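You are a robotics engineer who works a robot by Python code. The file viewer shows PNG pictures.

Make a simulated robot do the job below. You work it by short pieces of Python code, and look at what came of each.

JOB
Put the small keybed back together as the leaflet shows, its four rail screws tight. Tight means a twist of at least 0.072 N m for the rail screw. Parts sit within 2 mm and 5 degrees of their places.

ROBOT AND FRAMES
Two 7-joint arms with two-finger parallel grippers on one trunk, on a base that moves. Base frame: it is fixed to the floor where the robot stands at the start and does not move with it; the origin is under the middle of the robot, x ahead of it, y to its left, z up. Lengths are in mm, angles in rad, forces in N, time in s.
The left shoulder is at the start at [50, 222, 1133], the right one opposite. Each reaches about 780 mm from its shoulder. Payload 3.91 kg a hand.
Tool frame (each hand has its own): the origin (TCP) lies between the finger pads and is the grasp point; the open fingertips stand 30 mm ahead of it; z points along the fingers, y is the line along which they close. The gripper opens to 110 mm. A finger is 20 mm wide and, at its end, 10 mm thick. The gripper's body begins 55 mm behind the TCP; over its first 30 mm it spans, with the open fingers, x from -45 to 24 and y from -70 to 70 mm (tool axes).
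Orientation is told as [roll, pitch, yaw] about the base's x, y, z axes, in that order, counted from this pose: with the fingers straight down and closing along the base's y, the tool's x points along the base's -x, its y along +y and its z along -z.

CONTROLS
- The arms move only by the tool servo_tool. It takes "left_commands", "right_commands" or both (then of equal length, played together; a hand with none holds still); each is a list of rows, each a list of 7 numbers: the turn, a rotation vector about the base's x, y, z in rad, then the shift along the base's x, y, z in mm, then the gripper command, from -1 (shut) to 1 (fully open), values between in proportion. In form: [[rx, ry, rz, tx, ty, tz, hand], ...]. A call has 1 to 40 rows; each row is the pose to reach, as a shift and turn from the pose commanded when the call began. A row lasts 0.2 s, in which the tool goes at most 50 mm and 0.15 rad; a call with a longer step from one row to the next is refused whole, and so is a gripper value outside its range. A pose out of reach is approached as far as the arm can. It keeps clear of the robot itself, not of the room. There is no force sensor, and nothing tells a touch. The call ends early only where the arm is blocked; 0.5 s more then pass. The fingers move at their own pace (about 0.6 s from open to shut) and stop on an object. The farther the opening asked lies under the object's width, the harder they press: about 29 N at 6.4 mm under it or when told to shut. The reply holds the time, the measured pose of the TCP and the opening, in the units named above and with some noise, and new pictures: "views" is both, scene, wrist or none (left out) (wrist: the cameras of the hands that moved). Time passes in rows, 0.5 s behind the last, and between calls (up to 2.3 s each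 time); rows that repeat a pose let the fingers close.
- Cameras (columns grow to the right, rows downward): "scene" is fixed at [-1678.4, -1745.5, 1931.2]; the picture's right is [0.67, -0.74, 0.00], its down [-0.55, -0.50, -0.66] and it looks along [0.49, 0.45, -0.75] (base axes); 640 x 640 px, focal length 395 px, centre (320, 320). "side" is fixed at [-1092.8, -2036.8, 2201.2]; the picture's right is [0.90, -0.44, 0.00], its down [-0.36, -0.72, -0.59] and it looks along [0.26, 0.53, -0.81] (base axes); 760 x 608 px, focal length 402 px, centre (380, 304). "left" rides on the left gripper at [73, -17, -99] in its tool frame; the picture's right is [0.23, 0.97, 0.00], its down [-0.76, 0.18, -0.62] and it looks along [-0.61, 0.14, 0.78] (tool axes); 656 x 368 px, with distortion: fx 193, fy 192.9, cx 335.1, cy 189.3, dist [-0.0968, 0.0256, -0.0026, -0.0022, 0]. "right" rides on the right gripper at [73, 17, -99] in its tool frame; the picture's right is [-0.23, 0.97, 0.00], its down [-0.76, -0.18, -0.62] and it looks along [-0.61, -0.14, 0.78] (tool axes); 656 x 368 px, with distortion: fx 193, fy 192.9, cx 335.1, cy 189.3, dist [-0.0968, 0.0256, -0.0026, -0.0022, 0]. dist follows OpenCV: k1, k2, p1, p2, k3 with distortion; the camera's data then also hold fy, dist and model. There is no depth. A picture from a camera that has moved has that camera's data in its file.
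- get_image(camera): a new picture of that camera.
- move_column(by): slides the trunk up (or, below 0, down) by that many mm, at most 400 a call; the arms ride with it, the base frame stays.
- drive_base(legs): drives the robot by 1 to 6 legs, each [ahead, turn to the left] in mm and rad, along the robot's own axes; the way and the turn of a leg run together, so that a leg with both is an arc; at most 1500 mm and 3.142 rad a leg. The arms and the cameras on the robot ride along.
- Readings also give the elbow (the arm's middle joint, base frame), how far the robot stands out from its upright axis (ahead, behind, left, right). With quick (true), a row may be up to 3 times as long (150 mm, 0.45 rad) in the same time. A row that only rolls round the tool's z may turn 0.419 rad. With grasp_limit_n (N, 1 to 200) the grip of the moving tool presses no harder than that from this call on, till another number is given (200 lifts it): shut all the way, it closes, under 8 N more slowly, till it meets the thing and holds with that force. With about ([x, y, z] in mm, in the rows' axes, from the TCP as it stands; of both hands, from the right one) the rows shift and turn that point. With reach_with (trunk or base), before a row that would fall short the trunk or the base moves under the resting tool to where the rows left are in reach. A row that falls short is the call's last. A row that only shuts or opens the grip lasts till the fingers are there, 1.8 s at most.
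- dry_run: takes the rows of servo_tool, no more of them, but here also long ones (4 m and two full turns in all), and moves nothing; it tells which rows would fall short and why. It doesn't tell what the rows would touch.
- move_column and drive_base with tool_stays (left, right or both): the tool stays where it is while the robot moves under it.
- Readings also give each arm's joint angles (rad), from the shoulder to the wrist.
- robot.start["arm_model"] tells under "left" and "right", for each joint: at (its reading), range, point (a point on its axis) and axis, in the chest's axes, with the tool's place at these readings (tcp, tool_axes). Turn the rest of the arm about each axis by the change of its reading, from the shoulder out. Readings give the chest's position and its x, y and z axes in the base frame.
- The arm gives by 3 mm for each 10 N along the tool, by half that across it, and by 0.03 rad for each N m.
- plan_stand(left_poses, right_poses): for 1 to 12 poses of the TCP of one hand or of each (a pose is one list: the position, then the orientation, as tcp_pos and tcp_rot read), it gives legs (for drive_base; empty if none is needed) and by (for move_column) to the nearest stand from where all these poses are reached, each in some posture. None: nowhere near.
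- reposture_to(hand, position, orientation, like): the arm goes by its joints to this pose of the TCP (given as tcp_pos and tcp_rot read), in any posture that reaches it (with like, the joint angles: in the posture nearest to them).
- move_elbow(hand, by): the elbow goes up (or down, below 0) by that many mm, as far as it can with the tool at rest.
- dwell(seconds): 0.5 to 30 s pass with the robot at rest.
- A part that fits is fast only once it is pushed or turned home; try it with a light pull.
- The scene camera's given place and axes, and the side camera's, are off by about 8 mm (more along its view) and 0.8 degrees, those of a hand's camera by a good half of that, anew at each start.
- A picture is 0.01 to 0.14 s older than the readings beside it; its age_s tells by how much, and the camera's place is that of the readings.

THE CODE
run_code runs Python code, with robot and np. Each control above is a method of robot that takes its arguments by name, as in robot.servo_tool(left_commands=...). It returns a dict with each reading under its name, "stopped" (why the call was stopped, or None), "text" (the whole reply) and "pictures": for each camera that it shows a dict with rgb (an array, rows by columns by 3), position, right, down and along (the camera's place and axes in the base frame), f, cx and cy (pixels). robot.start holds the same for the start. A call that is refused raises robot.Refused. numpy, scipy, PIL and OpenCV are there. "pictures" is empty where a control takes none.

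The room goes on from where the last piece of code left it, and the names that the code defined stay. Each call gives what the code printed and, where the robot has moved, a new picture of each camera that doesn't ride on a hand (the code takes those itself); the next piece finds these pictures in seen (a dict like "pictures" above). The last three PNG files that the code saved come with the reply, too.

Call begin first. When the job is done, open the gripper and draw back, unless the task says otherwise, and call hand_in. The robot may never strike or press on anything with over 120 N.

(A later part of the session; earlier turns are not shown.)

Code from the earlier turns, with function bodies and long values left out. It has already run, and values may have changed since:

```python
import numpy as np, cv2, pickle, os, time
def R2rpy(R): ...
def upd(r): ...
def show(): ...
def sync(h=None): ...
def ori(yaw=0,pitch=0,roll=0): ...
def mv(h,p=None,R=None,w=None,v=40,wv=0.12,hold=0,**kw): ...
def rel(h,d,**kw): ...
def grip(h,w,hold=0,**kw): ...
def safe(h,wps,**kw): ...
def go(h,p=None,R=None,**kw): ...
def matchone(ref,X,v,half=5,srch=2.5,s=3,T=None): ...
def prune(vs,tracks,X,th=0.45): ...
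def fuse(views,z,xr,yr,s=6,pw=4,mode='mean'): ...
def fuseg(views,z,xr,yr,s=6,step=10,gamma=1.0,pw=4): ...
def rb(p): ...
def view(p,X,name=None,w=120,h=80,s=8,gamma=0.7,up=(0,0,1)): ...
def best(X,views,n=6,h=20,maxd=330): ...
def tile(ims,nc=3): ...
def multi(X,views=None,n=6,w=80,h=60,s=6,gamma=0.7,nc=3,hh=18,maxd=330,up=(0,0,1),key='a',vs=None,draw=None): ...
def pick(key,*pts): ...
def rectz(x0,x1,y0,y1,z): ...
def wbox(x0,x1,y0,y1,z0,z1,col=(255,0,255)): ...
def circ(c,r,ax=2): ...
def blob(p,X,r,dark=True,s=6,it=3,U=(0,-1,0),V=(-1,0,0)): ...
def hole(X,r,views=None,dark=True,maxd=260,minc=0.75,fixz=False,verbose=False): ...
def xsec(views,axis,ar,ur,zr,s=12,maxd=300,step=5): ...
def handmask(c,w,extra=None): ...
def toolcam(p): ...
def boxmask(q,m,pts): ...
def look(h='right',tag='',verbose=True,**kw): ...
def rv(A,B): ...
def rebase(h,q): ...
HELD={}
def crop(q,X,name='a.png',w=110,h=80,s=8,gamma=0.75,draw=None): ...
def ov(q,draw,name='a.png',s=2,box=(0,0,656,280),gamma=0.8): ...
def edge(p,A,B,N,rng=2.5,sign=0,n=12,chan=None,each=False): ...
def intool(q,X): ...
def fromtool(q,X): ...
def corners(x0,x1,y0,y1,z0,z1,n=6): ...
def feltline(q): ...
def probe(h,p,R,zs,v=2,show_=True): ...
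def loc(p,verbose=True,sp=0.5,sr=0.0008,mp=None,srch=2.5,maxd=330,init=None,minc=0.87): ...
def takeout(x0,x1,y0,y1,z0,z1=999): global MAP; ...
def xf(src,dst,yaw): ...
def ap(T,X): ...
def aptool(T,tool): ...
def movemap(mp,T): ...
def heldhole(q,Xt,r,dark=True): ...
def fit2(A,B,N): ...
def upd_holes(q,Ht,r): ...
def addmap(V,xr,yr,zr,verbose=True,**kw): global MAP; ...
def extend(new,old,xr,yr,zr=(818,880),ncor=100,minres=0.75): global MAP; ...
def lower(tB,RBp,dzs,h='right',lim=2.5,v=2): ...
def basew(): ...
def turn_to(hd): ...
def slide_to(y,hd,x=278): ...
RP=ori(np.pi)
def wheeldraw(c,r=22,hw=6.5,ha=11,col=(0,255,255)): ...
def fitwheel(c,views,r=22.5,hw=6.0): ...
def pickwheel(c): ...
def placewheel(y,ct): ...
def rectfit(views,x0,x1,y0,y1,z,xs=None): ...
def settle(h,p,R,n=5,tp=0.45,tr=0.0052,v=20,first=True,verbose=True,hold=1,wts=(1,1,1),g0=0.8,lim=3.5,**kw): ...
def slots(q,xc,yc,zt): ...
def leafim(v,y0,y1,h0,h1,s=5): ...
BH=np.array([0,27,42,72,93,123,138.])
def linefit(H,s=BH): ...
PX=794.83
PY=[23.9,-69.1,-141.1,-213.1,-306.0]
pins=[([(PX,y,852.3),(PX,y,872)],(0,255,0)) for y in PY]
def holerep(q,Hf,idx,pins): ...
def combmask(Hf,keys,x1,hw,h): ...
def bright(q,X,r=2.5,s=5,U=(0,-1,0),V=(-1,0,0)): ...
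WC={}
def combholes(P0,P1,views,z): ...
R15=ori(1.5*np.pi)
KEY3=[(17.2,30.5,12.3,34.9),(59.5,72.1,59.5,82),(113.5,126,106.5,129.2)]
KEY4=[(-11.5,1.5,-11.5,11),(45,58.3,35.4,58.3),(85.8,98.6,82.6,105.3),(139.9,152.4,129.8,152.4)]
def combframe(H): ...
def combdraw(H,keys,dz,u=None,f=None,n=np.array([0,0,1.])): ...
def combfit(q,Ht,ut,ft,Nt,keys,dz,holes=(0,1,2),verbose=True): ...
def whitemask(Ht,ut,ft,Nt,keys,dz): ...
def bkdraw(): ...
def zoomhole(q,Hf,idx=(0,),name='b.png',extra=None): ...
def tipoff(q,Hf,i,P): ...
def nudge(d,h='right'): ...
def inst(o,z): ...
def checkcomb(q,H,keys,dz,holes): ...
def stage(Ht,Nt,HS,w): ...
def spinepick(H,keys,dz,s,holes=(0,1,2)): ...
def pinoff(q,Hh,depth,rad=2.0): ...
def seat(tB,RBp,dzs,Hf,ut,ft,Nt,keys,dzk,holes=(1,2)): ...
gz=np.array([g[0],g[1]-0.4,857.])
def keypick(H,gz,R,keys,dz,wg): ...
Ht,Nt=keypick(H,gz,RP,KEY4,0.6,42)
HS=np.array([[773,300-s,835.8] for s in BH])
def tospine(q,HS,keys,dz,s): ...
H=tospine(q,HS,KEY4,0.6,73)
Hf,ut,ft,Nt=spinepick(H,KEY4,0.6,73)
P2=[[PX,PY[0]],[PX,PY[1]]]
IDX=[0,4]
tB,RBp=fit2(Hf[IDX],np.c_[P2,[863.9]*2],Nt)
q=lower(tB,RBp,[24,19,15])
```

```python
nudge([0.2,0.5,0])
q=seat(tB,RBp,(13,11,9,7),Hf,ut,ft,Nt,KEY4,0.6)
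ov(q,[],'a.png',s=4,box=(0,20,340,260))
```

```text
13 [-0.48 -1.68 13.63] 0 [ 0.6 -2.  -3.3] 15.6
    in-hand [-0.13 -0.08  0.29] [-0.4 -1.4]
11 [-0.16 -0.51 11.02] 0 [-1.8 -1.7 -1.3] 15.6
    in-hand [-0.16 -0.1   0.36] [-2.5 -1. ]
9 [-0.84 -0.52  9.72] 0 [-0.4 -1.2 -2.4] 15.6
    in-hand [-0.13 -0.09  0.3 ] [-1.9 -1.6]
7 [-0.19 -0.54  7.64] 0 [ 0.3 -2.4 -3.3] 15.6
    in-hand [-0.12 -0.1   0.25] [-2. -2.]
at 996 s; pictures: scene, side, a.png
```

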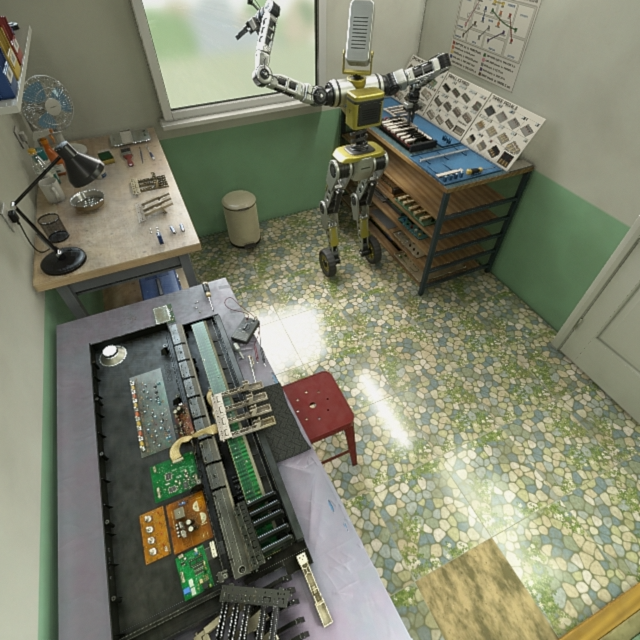

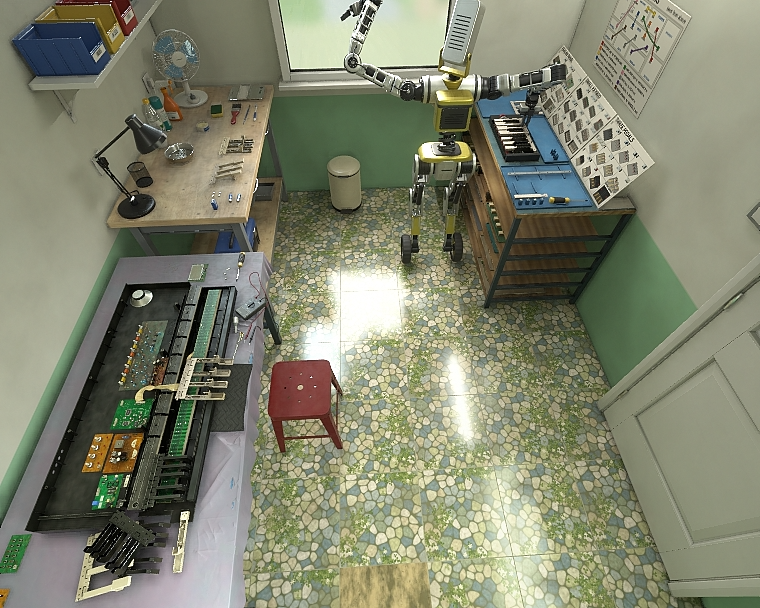

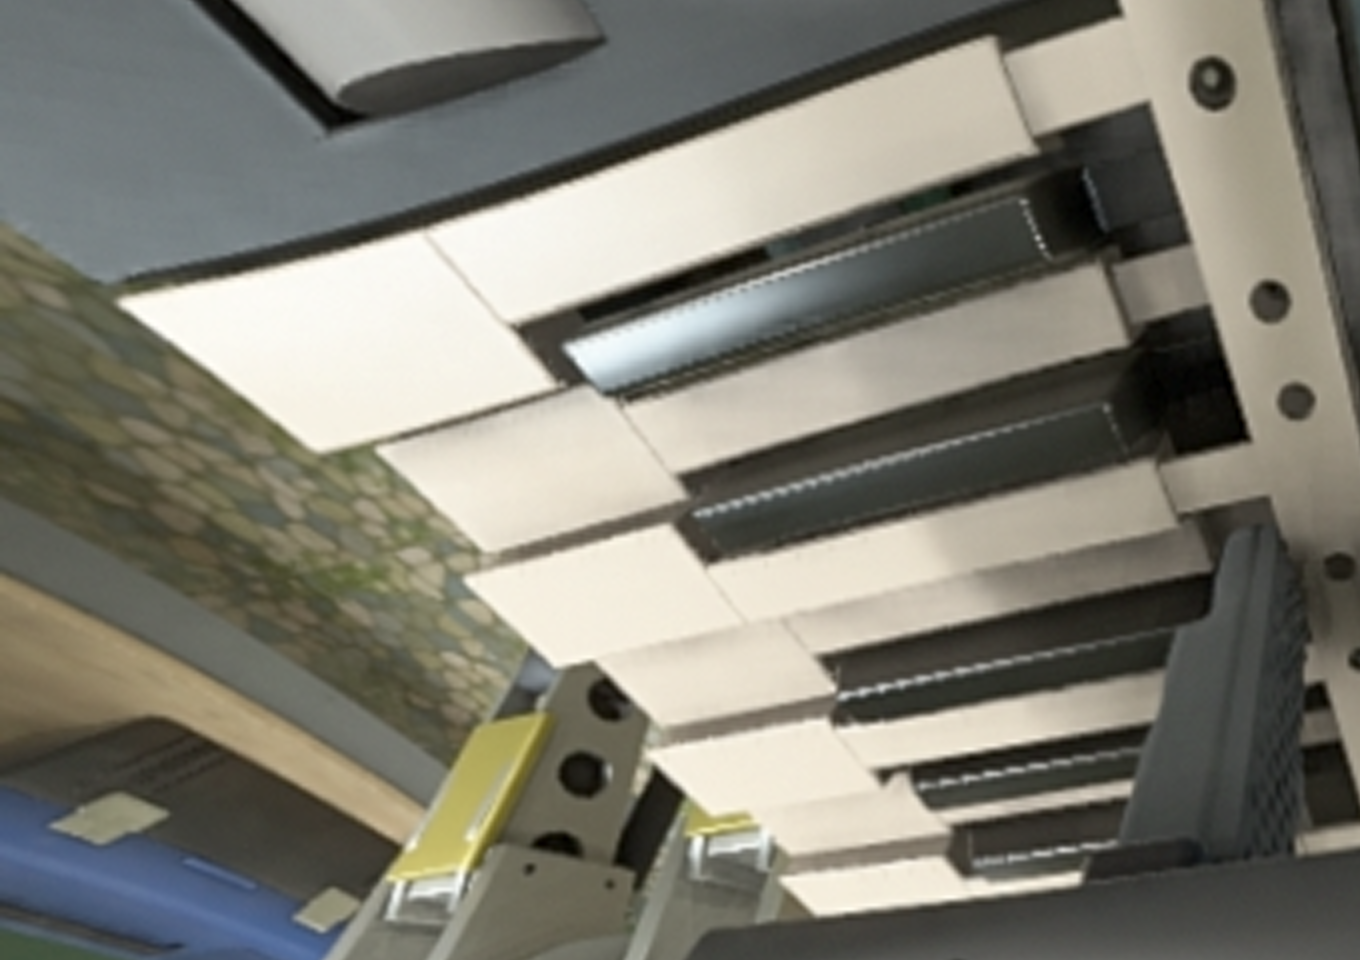

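```python
q=seat(tB,RBp,(4,2,0,-1),Hf,ut,ft,Nt,KEY4,0.6)
ov(q,[],'a.png',s=4,box=(0,20,340,260))
```

```text
4 [-0.05  0.02  4.73] 0 [-0.8 -2.  -3.5] 15.6
    in-hand [-0.13 -0.09  0.26] [-2.1 -2. ]
2 [ 0.25 -0.84  2.19] 0 [ 0.3 -2.5 -3.6] 15.6
    in-hand [-0.15 -0.07  0.25] [-2.9 -1.9]
0 [-0.07 -0.51  1.07] 0 [-0.4 -2.  -1.5] 15.6
    in-hand [-0.17 -0.08  0.25] [-3.3 -1.9]
-1 [-0.1  -0.53  1.02] 0 [-0.5 -2.3 -1.6] 15.6
    in-hand [-0.17 -0.08  0.26] [-3.3 -1.9]
at 998 s; pictures: scene, side, a.png
```

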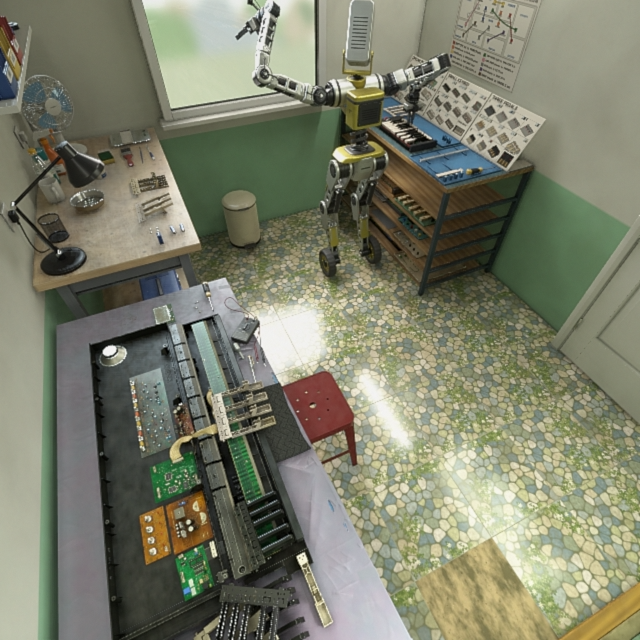

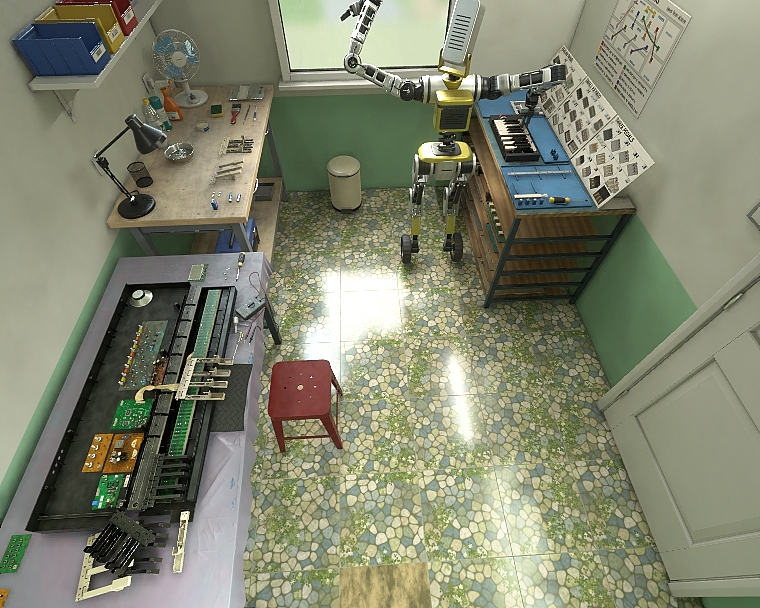

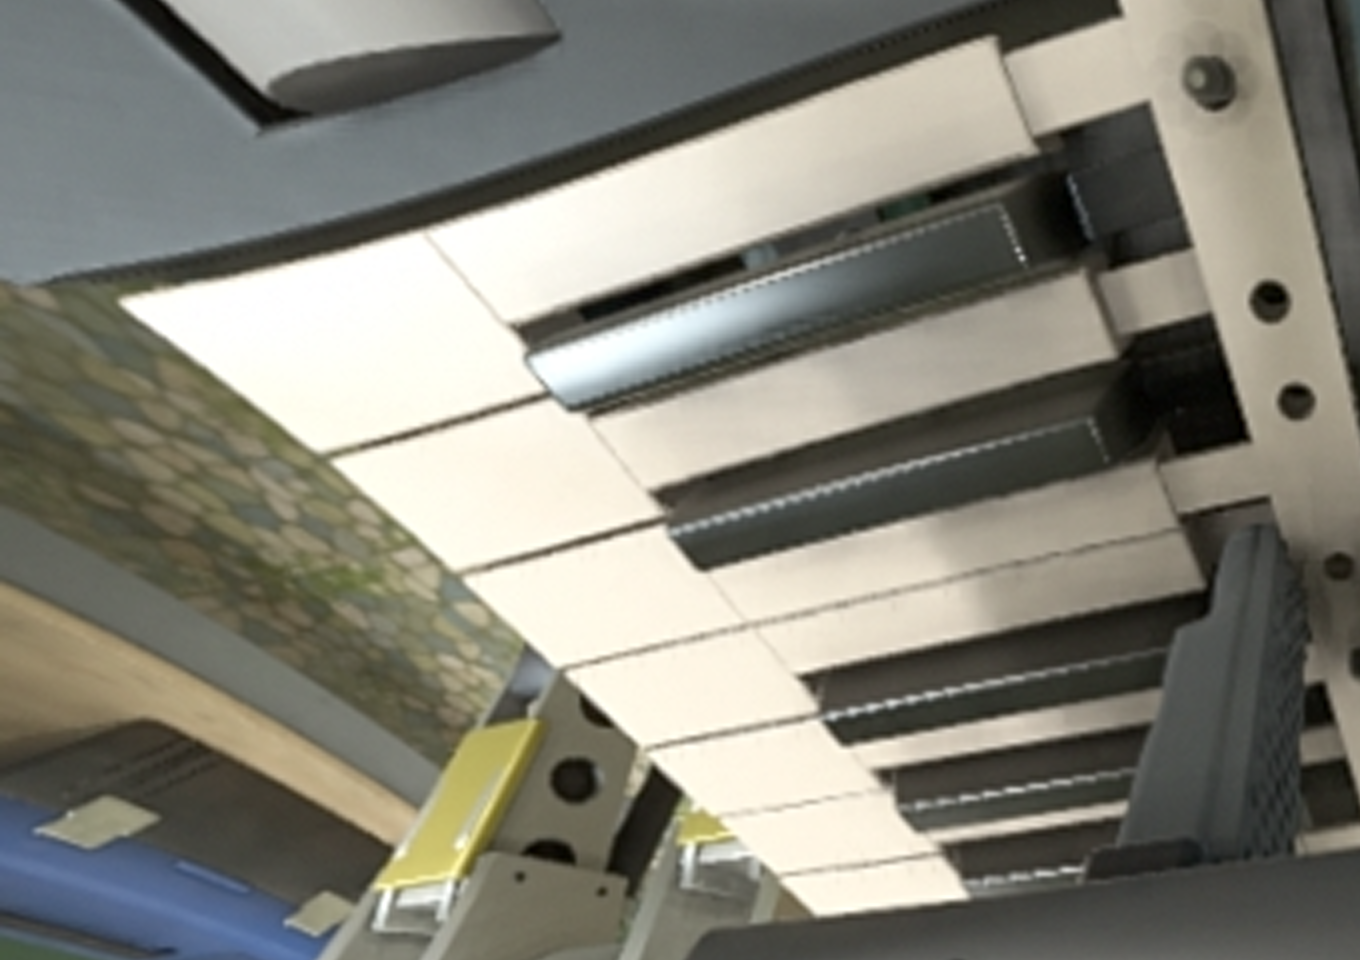

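```python
mv('right',tB+[0,0,0.5],RBp,v=2)
grip('right',22,hold=2); HELD['right']=None
mv('right',tB+[0,0,28],RBp,v=7); mv('right',tB+[0,0,60],RBp,v=20,hold=1)
takeout(625,806,-135,36,0)
q=look(); ov(q,combdraw(inst(0,863.9),KEY4,0.6),'b.png',s=2)
upd(robot.drive_base(legs=[[240,0]])); sync(); print(basew())
H=WC['4B'].copy(); o,u,f=combframe(H); g=o+u*71.8+f*78; gz=np.array([g[0],g[1]+0.4,857.]); Rg=ori(2*np.pi-np.arctan2(u[0],u[1]))
safe('right',[([g[0],g[1],940],Rg)],v=30,w=72)
q=settle('right',gz+[0,0,28],Rg,n=3); show()
W=checkcomb(q,H,KEY4,0.6,(1,2,3,4))
ov(q,combdraw(H,KEY4,0.6),'a.png',s=2)
```

```text
loc 727 only 0 tool [795.29 -50.5  950.33] -cmd [ 0.16 -1.19  1.2 ]
(np.float64(273.494556713568), np.float64(-24.297066655235923), np.float64(1.561097194628203))
 settle 728 it 0 n 11 err [-0.34  0.32 -3.58] [ 0.9  2.1 -1.9]
Traceback (most recent call last):
  File "code143", line 9, in <module>
    q=settle('right',gz+[0,0,28],Rg,n=3); show()
RuntimeError: settle: far off, contact?
at 1008 s; pictures: scene, side, b.png
```

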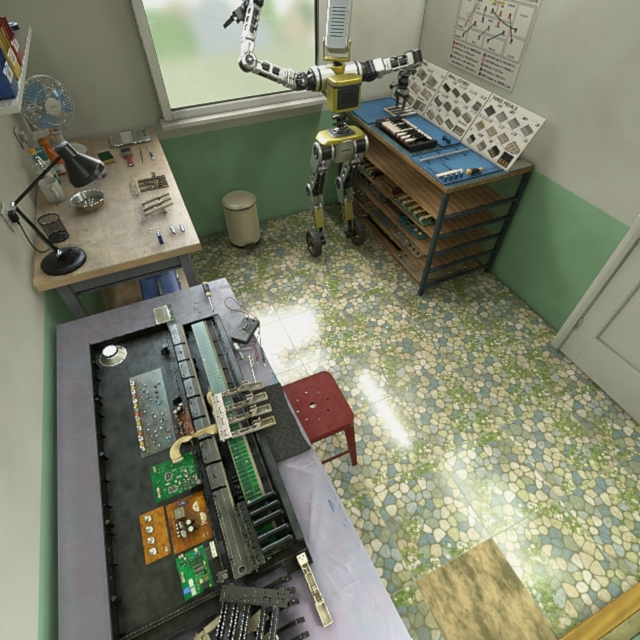

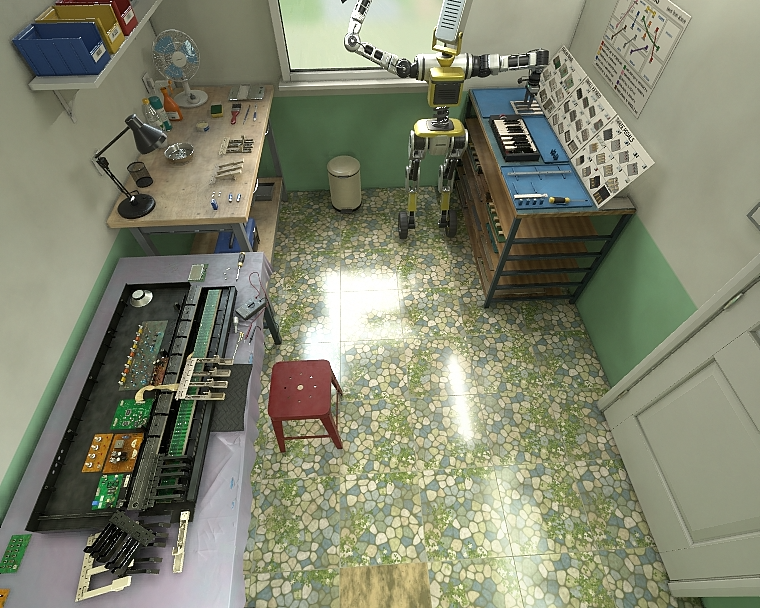

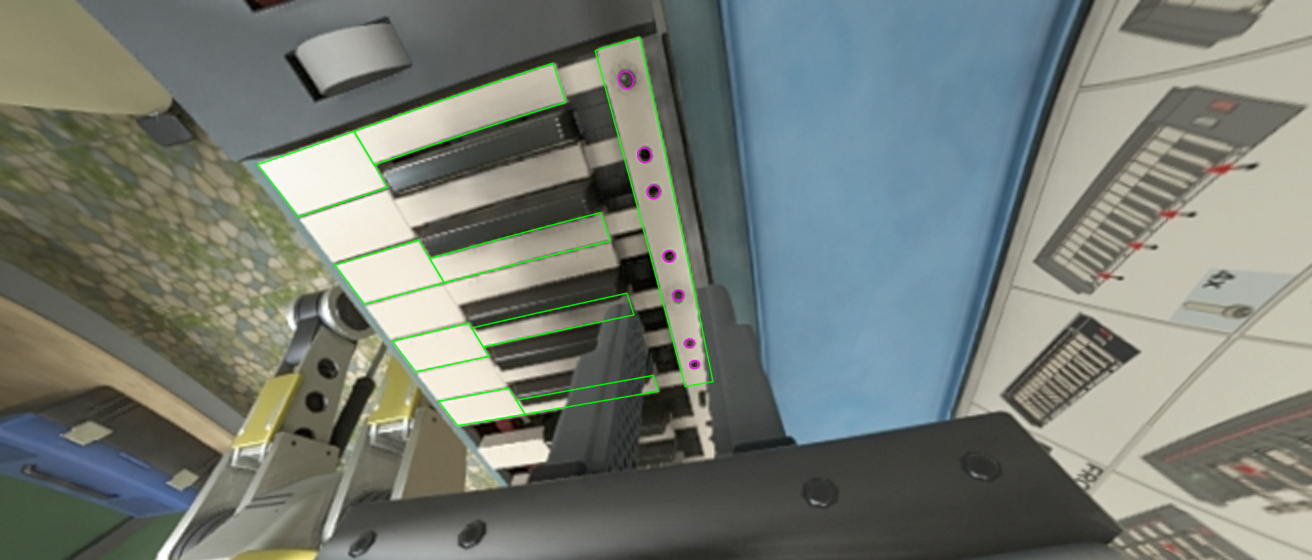

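```python
q=look(); rebase('right',q)
q=settle('right',gz+[0,0,28],Rg,n=3); show()
W=checkcomb(q,H,KEY4,0.6,(1,2,3,4))
ov(q,combdraw(H,KEY4,0.6),'a.png',s=2)
```

```text
loc 729 n 11 / 28 d [-0.09 -0.42  0.63] sd [0.07 0.1  0.18] tool [892.45 228.   881.42] -cmd [-0.34  0.32 -3.58] [ 0.9  2.1 -1.9]
 settle 732 it 2 n 12 err [ 0.51 -0.63  0.14] [ 2.4  0.6 -1.1]
left W pos [-199.1  323.3 1426.2] rpy [ 0.005  0.998 -0.879] w 109.8 q [2.796, 1.211, -1.71, 1.705, -1.963, 1.979, 0.766] elb [-218.   76. 1299.]
right W pos [892.8 225.7 885.2] rpy [ 0.003  0.001 -0.004] w 72.3 q [0.672, 1.78, -1.258, 1.492, -1.326, 1.021, -1.904] elb [ 794.   -3. 1222.]
t 1010.1 base [241.9, -134.3, 1.157] chestW [ 273.6  -24.  1184.2] out [408.0, 293.0, 555.0, 661.0] trunk [-426.0, 57.0]
  fit rot [-0.4  1.  -1.5] shift [-0.05  0.16 -0.06] n 12 rms 0.76 edges [-0.2  0.  -0.6 -0.5 -0.   0.3 -0.5  0.3 -0.7 -0.2 -0.1 -0.2]
  moved [[0.05, 0.16, 0.06], [-0.16, 0.01, 0.1]]
at 1010 s; pictures: scene, side, a.png
```

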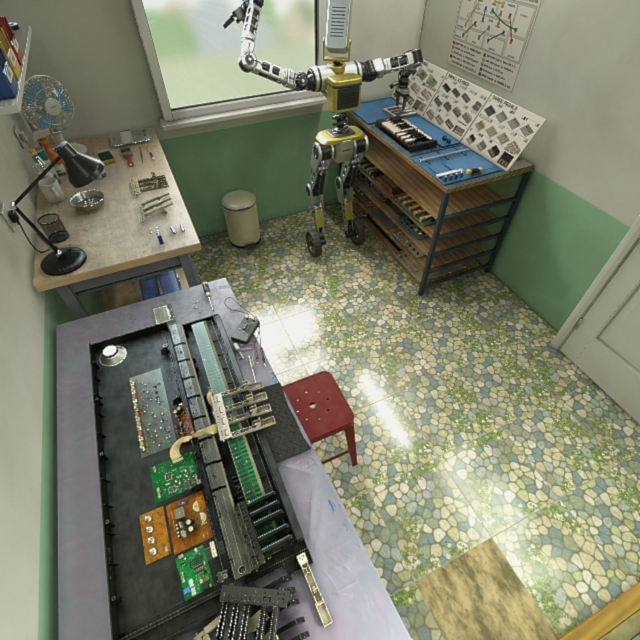

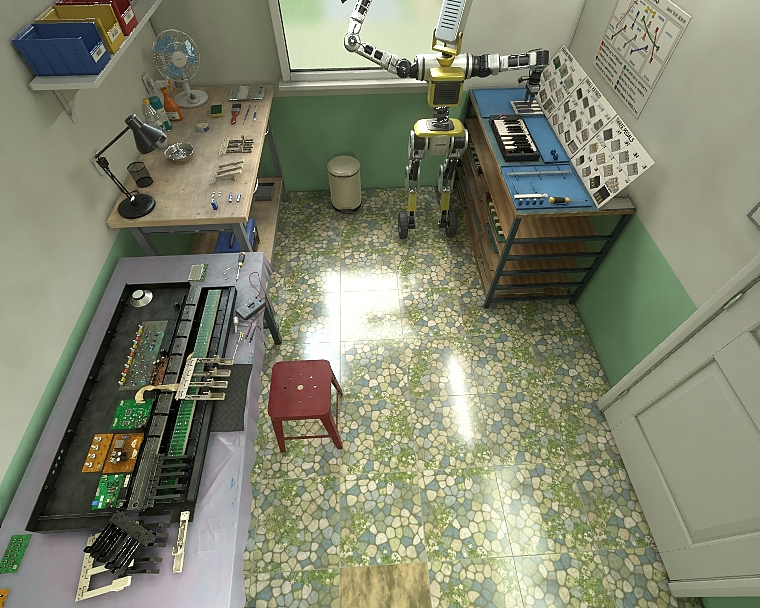

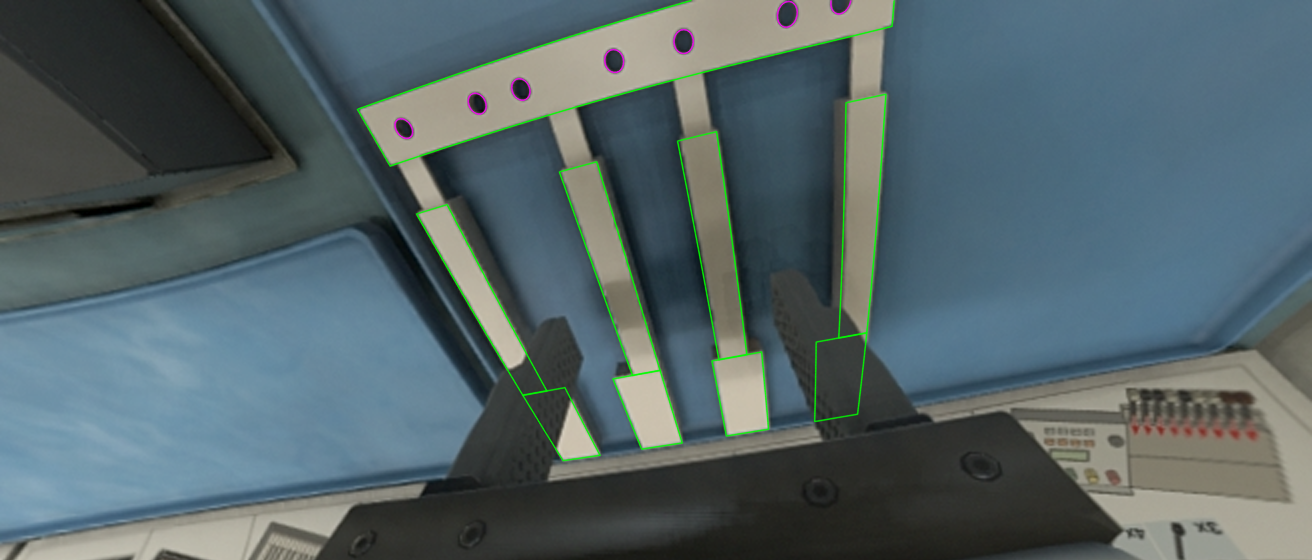

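```python
Ht,Nt=keypick(H,gz,Rg,KEY4,0.6,42)
takeout(800,985,138,312,826)
safe('right',[([885,230,915],None),([800,255,915],Rg),([790,255,915],R15)],v=25,wv=0.1)
safe('right',[([740,245,910],RP)],v=25,wv=0.1,hold=1)
HS=np.array([[773,300-s,835.8] for s in BH])
q=look(); rebase('right',q)
q=stage(Ht,Nt,HS,70)
H=tospine(q,HS,KEY4,0.6,73)
```

```text
18 [ 0.76 -0.6  18.37] 10 [ 1.1  0.5 -3. ] 72.3
8 [1.75 0.21 8.78] 8 [ 1.2  1.9 -1.4] 72.3
0 [ 1.33 -0.78  1.33] 9 [ 0.5  0.8 -1.8] 72.3
w 52.5
loc 736 n 5 / 23 d [-0.71 -0.57 -0.07] sd [0.06 0.12 0.25] tool [893.53 228.26 858.18] -cmd [0.73 0.58 1.18] [ 1.1  1.7 -1.5]
loc 737 only 1 tool [893.23 226.75 868.5 ] -cmd [ 0.43 -0.94  1.5 ]
  fit rot [-1.4 -1.1 -1.5] shift [-0.13  0.35 -0.29] n 5 rms 0.95 edges [-0.8  0.8 -0.2 -0.1 -0. ]
loc 738 only 0 tool [740.32 244.37 911.83] -cmd [ 0.32 -0.63  1.83]
[694.3 227.3 858.1]
 settle 740 it 1 n 0 err [-1.34 -0.91 -0.63] [-3.8  2.1 -1.6]
6 [-0.35  0.24  5.44] 0 [-2.4  2.3 -1.2] 52.5
2 [-0.26  1.4   1.09] 0 [-2.9  2.5 -1.3] 52.5
0 [ 0.57  1.   -0.42] 0 [-0.6  1.7 -0.2] 52.5
loc 744 only 0 tool [693.55 227.71 903.11] -cmd [-0.71  0.42 -0.03]
  fit rot [-2.7  1.  -1.3] shift [ 0.48 -0.27 -0.26] n 12 rms 0.88 edges [-0.1 -0.2  0.1 -0.3 -0.2 -0.2 -0.3 -0.4  0.1  0.4 -0.6 -0.7]
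  moved [[0.48, 0.27, 0.26], [0.67, 0.27, 0.63]]
 settle 747 it 2 n 0 err [ 0.2  -0.32 -0.08] [-1.9  2.7  0.5]
  fit rot [ 3.2 -3.1  1.4] shift [ 1.05 -0.05  0.48] n 14 rms 0.56 edges [ 0.2 -1.3  1.2 -1.   1.   0.4 -1.3 -1.2  0.6 -0.9  0.8 -0.1  0.1 -0.1]
  moved [[-0.06, 1.05, -0.48], [-0.25, 1.05, -0.05]]
at 1036 s; pictures: scene, side, b.png, a.png
```

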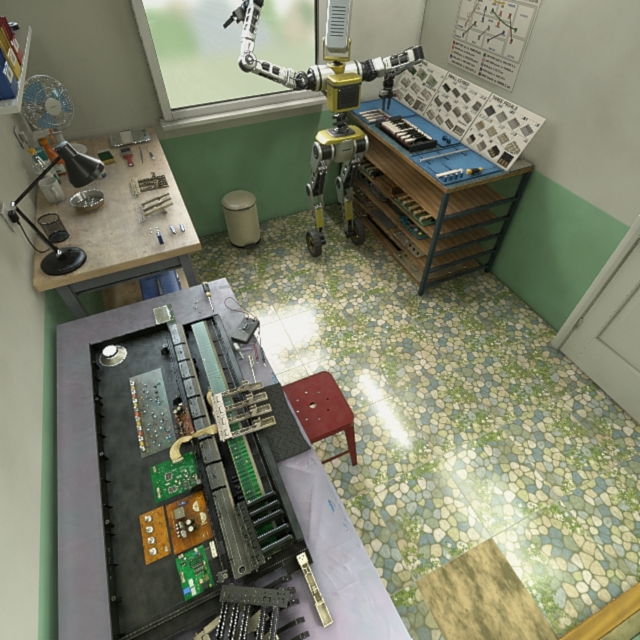

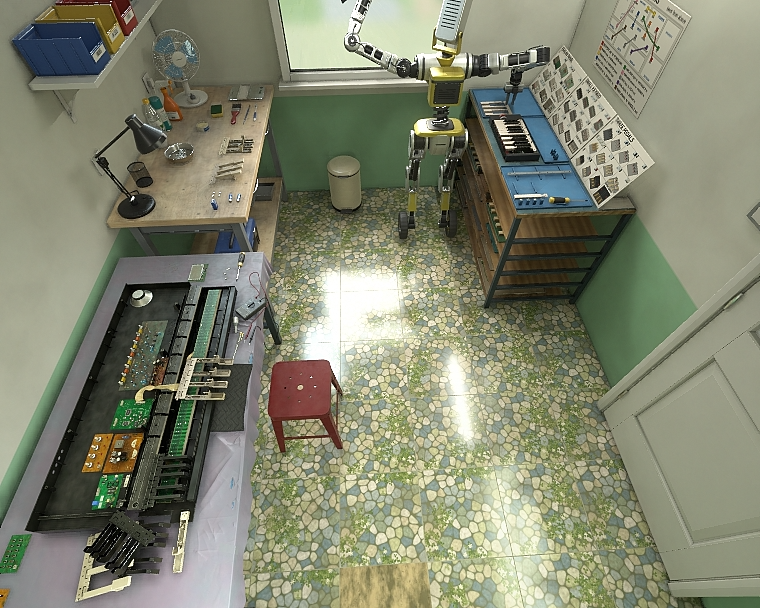

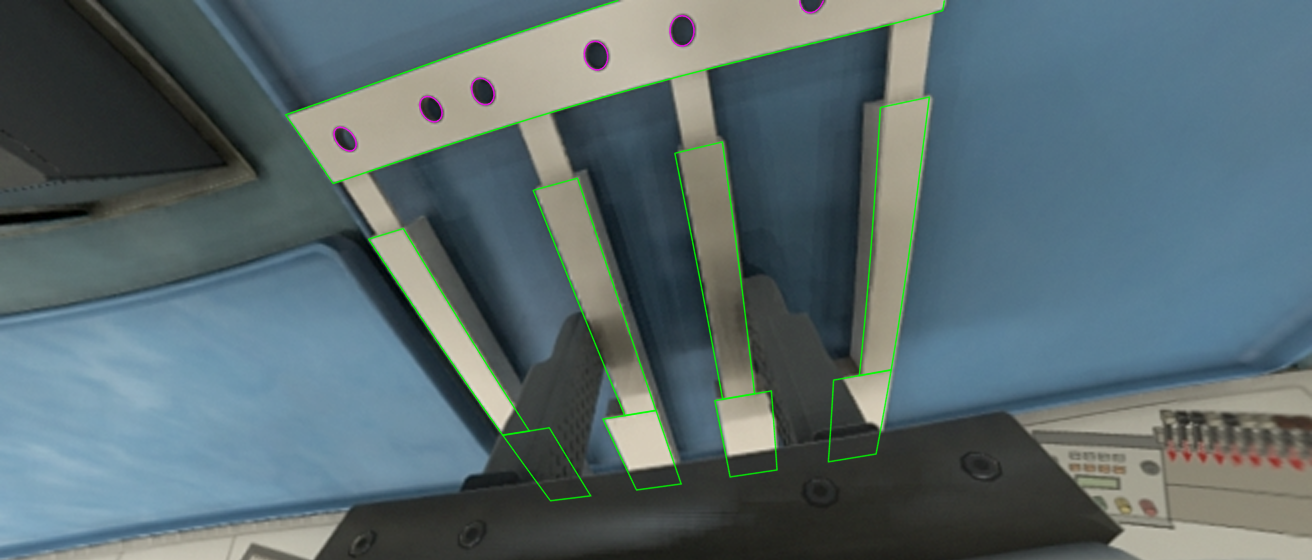

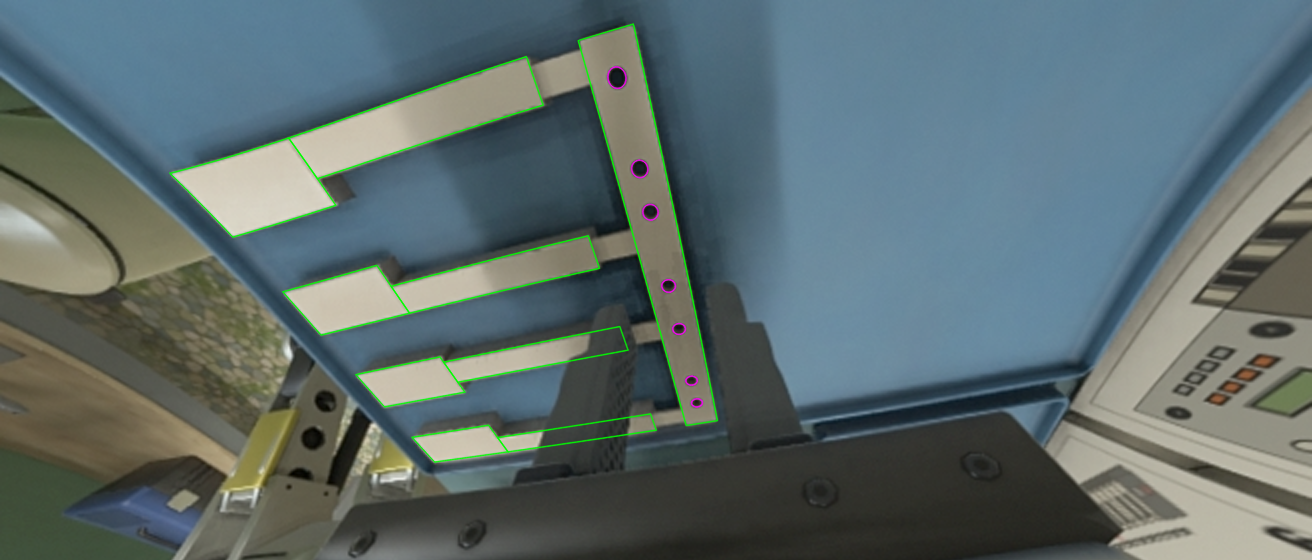

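```python
Hf,ut,ft,Nt=spinepick(H,KEY4,0.6,73)
go('right',[795,205,955],None,v=20)
q=look(verbose=False)
for i in range(2): r=combfit(q,Hf,ut,ft,Nt,KEY4,0.6); Hf,ut,ft=r[0],r[1],r[2]
print(Hf[[0,-1]].round(2),r[3],Nt)
upd(robot.drive_base(legs=[[-400,0]])); sync(); print(basew())
P2=[[PX,PY[2]],[PX,PY[3]]]; IDX=[0,3]
tB,RBp=fit2(Hf[IDX],np.c_[P2,[863.9]*2],r[3]); Nt=r[3]; print(tB,R2rpy(RBp))
go('right',[tB[0],tB[1],950],RBp,v=20,hold=1)
q=look(); r=combfit(q,Hf,ut,ft,Nt,KEY4,0.6)
q=settle('right',tB+[0,0,30],RBp,n=3,tp=0.6,g0=0.6)
ov(q,pins+combdraw(inst(1,859.9),KEY3,4.6)[8:],'a.png',s=2)
```

```text
12 [ 0.37 -1.48 11.62] 0 [-4.2  4.4  1.3] 28.0
5 [ 1.27 -0.62  5.35] 0 [-3.   1.5  1.9] 28.0
 settle 751 it 1 n 0 err [-0.04  0.1   0.11] [-1.9  2.   1.3]
w 15.5
loc 752 only 0 tool [773.78 228.35 861.91] -cmd [-0.05  0.03  0.11]
loc 753 only 0 tool [773.82 228.67 873.53] -cmd [ 0.    0.36 -0.27]
  fit rot [ 5.  -1.4 -0.6] shift [-0.47 -0.03  0.16] n 13 rms 0.57 edges [ 1.1  0.5 -0.5  0.7 -0.6  1.1  0.7  0.7  1.2  1.2 -0.   0.1 -0. ]
  fit rot [-1.8 -0.5  0.3] shift [-0.11 -0.03 -0.08] n 13 rms 0.59 edges [-0.2 -0.1 -0.1  0.2 -0.2 -0.3 -0.2 -0.  -0.1 -0.1  0.1 -0.  -0.1]
  fit rot [-0.3  0.  -0.1] shift [ 0.01  0.01 -0.05] n 13 rms 0.58 edges [ 0.1 -0.1 -0.   0.1 -0.1 -0.  -0.2 -0.1  0.1 -0.   0.1 -0.1 -0.1]
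[[ 72.44  -0.27  25.85]
 [-65.56  -0.4   25.86]] [-0.002 -0.002 -1.   ] [-0.002 -0.002 -1.   ]
(np.float64(271.5247353376186), np.float64(-423.21787308647095), np.float64(1.5677278757356636))
[ 795.22  -213.54   889.752] [-0.002 -0.    -1.57 ]
loc 755 n 4 / 4 d [ 0.12 -0.33 -0.23] sd [0.24 0.18 0.3 ] tool [ 795.38 -212.15  949.54] -cmd [ 0.16  1.39 -0.46] [-1.5 -4.  -2.5]
  fit rot [-1.3  0.3 -0.1] shift [ 0.04  0.04 -0.23] n 13 rms 2.43 edges [ 0.1 -0.2  0.   0.2 -0.1 -0.1 -0.2 -0.  -0.   0.   1.8  0.  -0. ]
 settle 757 it 1 n 4 err [0.12 0.21 0.54] [-1.4 -3.7 -2.6]
at 1049 s; pictures: scene, side, b.png, a.png
```

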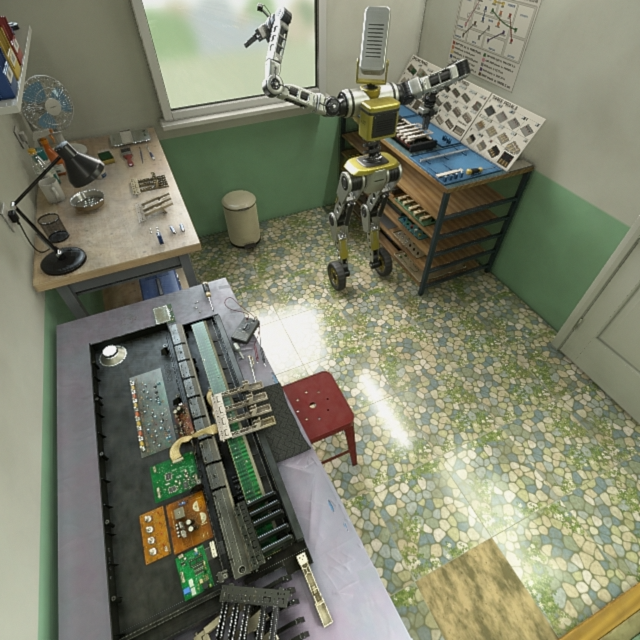

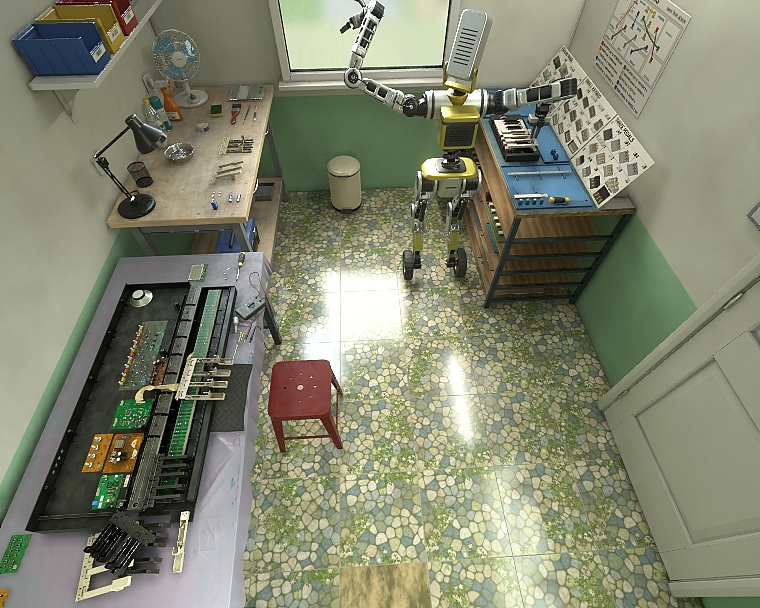

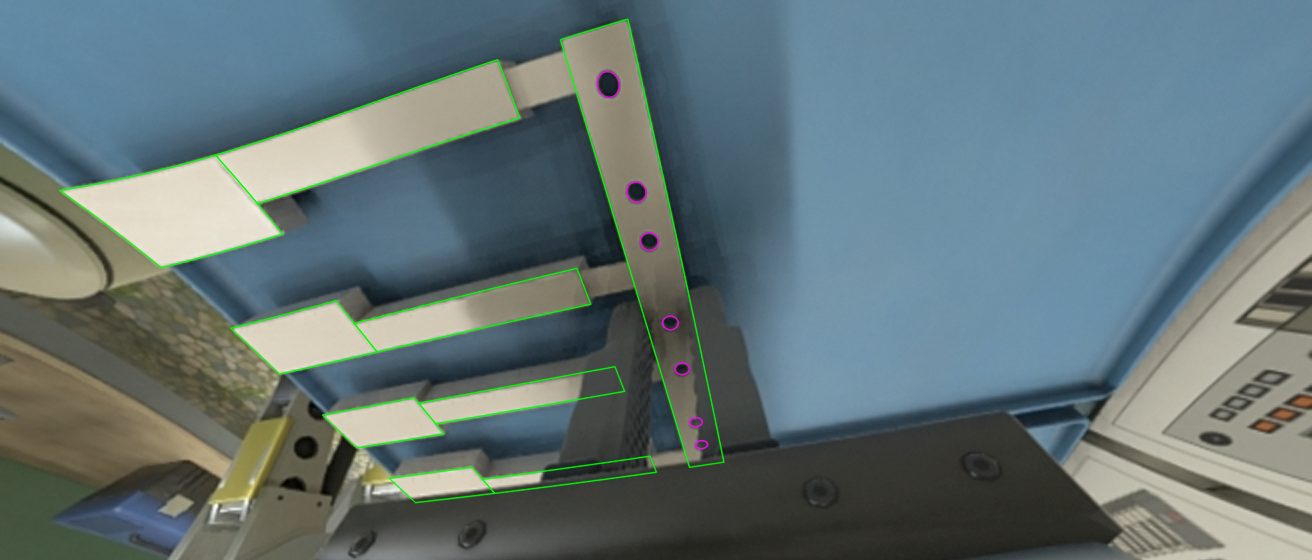

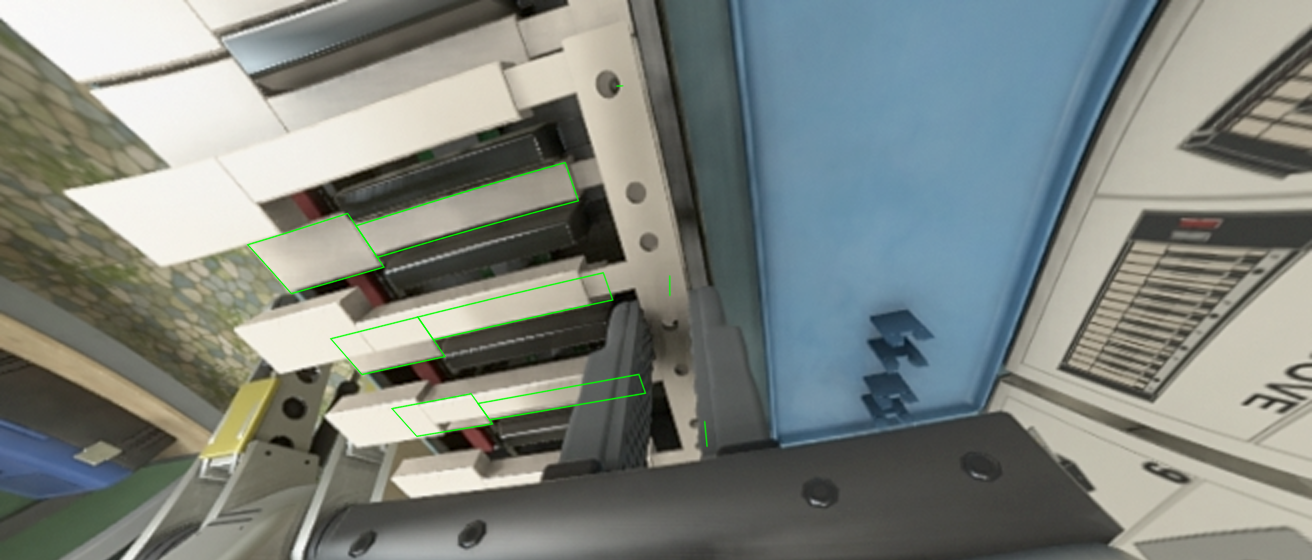

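```python
q=lower(tB,RBp,[24,19,15])
r=combfit(q,Hf,ut,ft,Nt,KEY4,0.6,holes=(1,2))
ov(q,[],'a.png',s=4,box=(0,20,340,260)); zoomhole(q,Hf,(0,))
```

```text
24 [ 0.35 -0.27 24.12] 4 [-2.2 -3.2 -2.5] 15.5
19 [-0.02  0.01 18.49] 3 [-0.6 -3.3 -2.1] 15.5
15 [-0.45  0.46 14.26] 4 [-1.6 -4.2 -2.5] 15.5
  fit rot [0.9 0.9 0.7] shift [-0.12 -0.15  0.33] n 13 rms 0.5 edges [-0.  -0.1 -0.1  0.1 -0.2 -0.2 -0.2 -0.3 -0.1 -0.1 -0.3  0.1  0. ]
at 1052 s; pictures: scene, side, a.png, b.png
```

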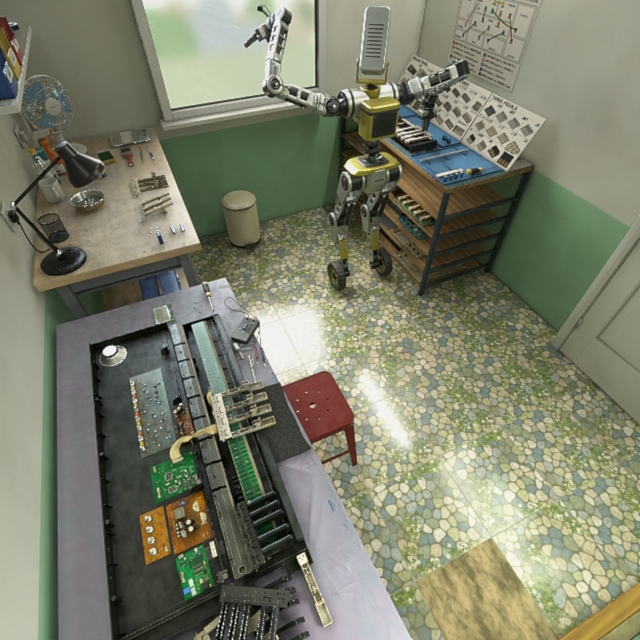

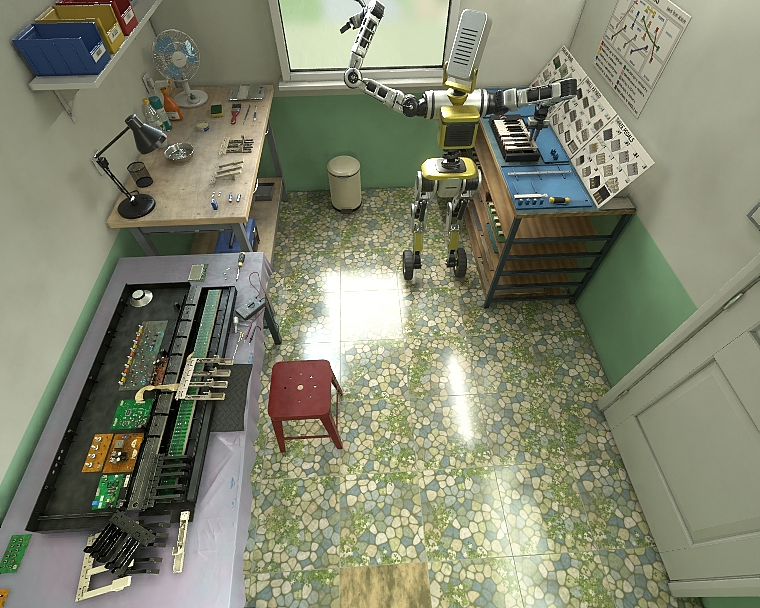

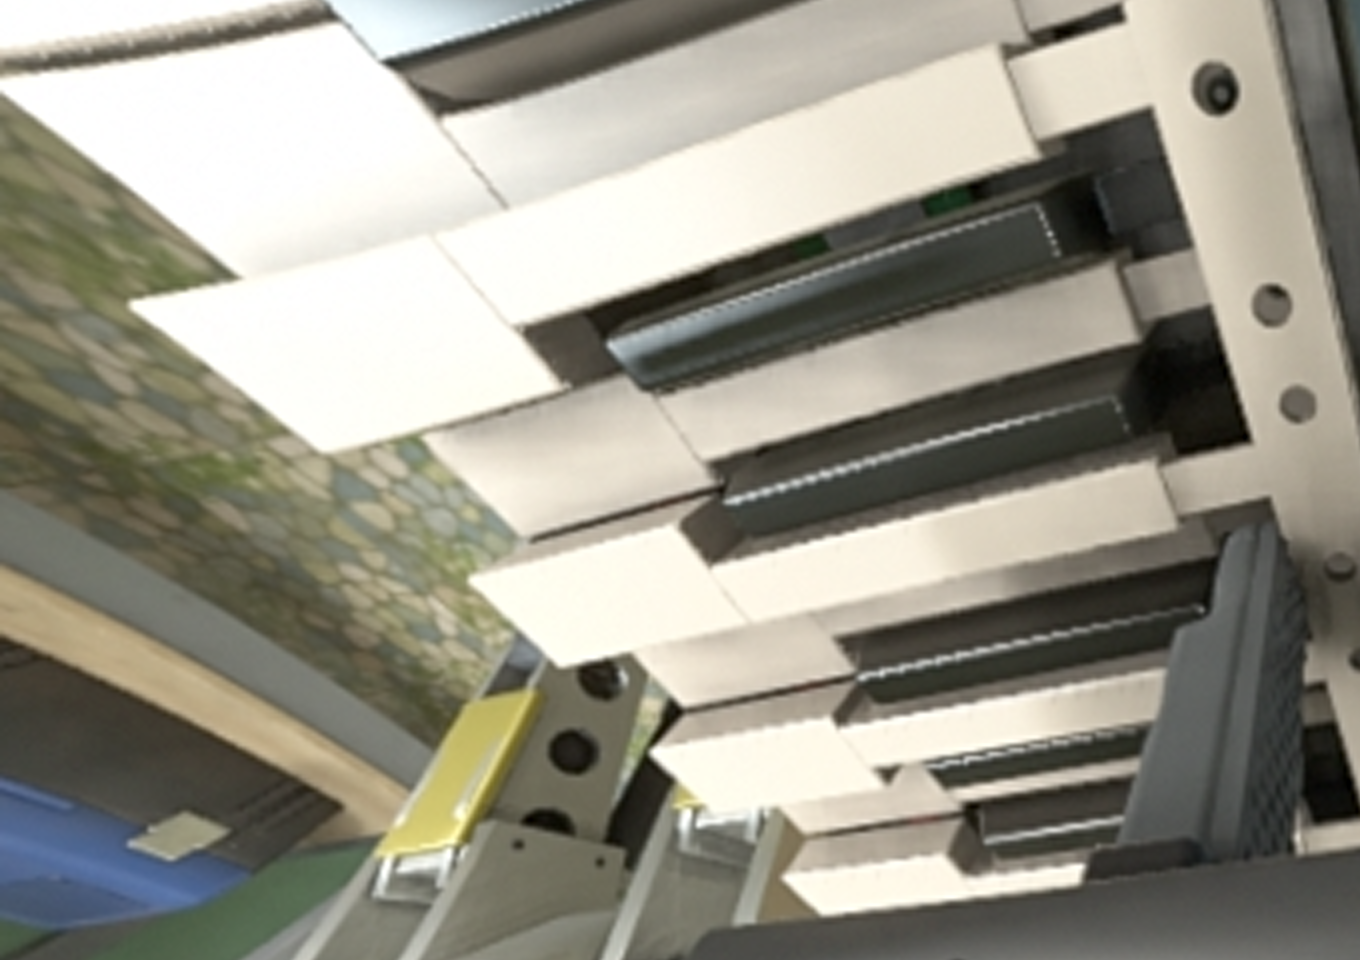

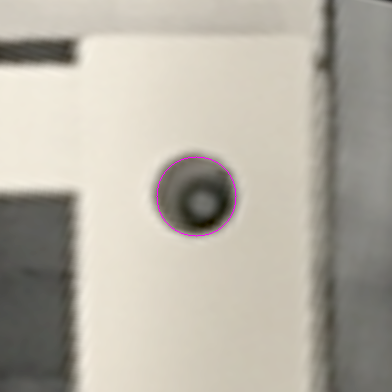

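```python
nudge([0.3,0.5,0])
q=seat(tB,RBp,(13,11,9,7),Hf,ut,ft,Nt,KEY4,0.6)
ov(q,[],'a.png',s=4,box=(0,20,340,260))
```

```text
13 [-0.4  -0.02 12.36] 4 [-1.7 -3.6 -2.4] 15.5
    in-hand [-0.12 -0.18  0.38] [-0.  1.]
11 [-0.39 -0.37 10.11] 4 [-2.3 -3.3 -1.2] 15.5
    in-hand [-0.11 -0.17  0.36] [-1.1  0.7]
9 [-0.27 -0.4   9.12] 4 [-1.  -3.  -2.4] 15.5
    in-hand [-0.12 -0.15  0.31] [-1.5  0.5]
7 [-0.68 -0.77  6.7 ] 3 [ 1.  -3.4 -2.2] 15.5
    in-hand [-0.1  -0.15  0.27] [-1.2  0.3]
at 1054 s; pictures: scene, side, a.png
```

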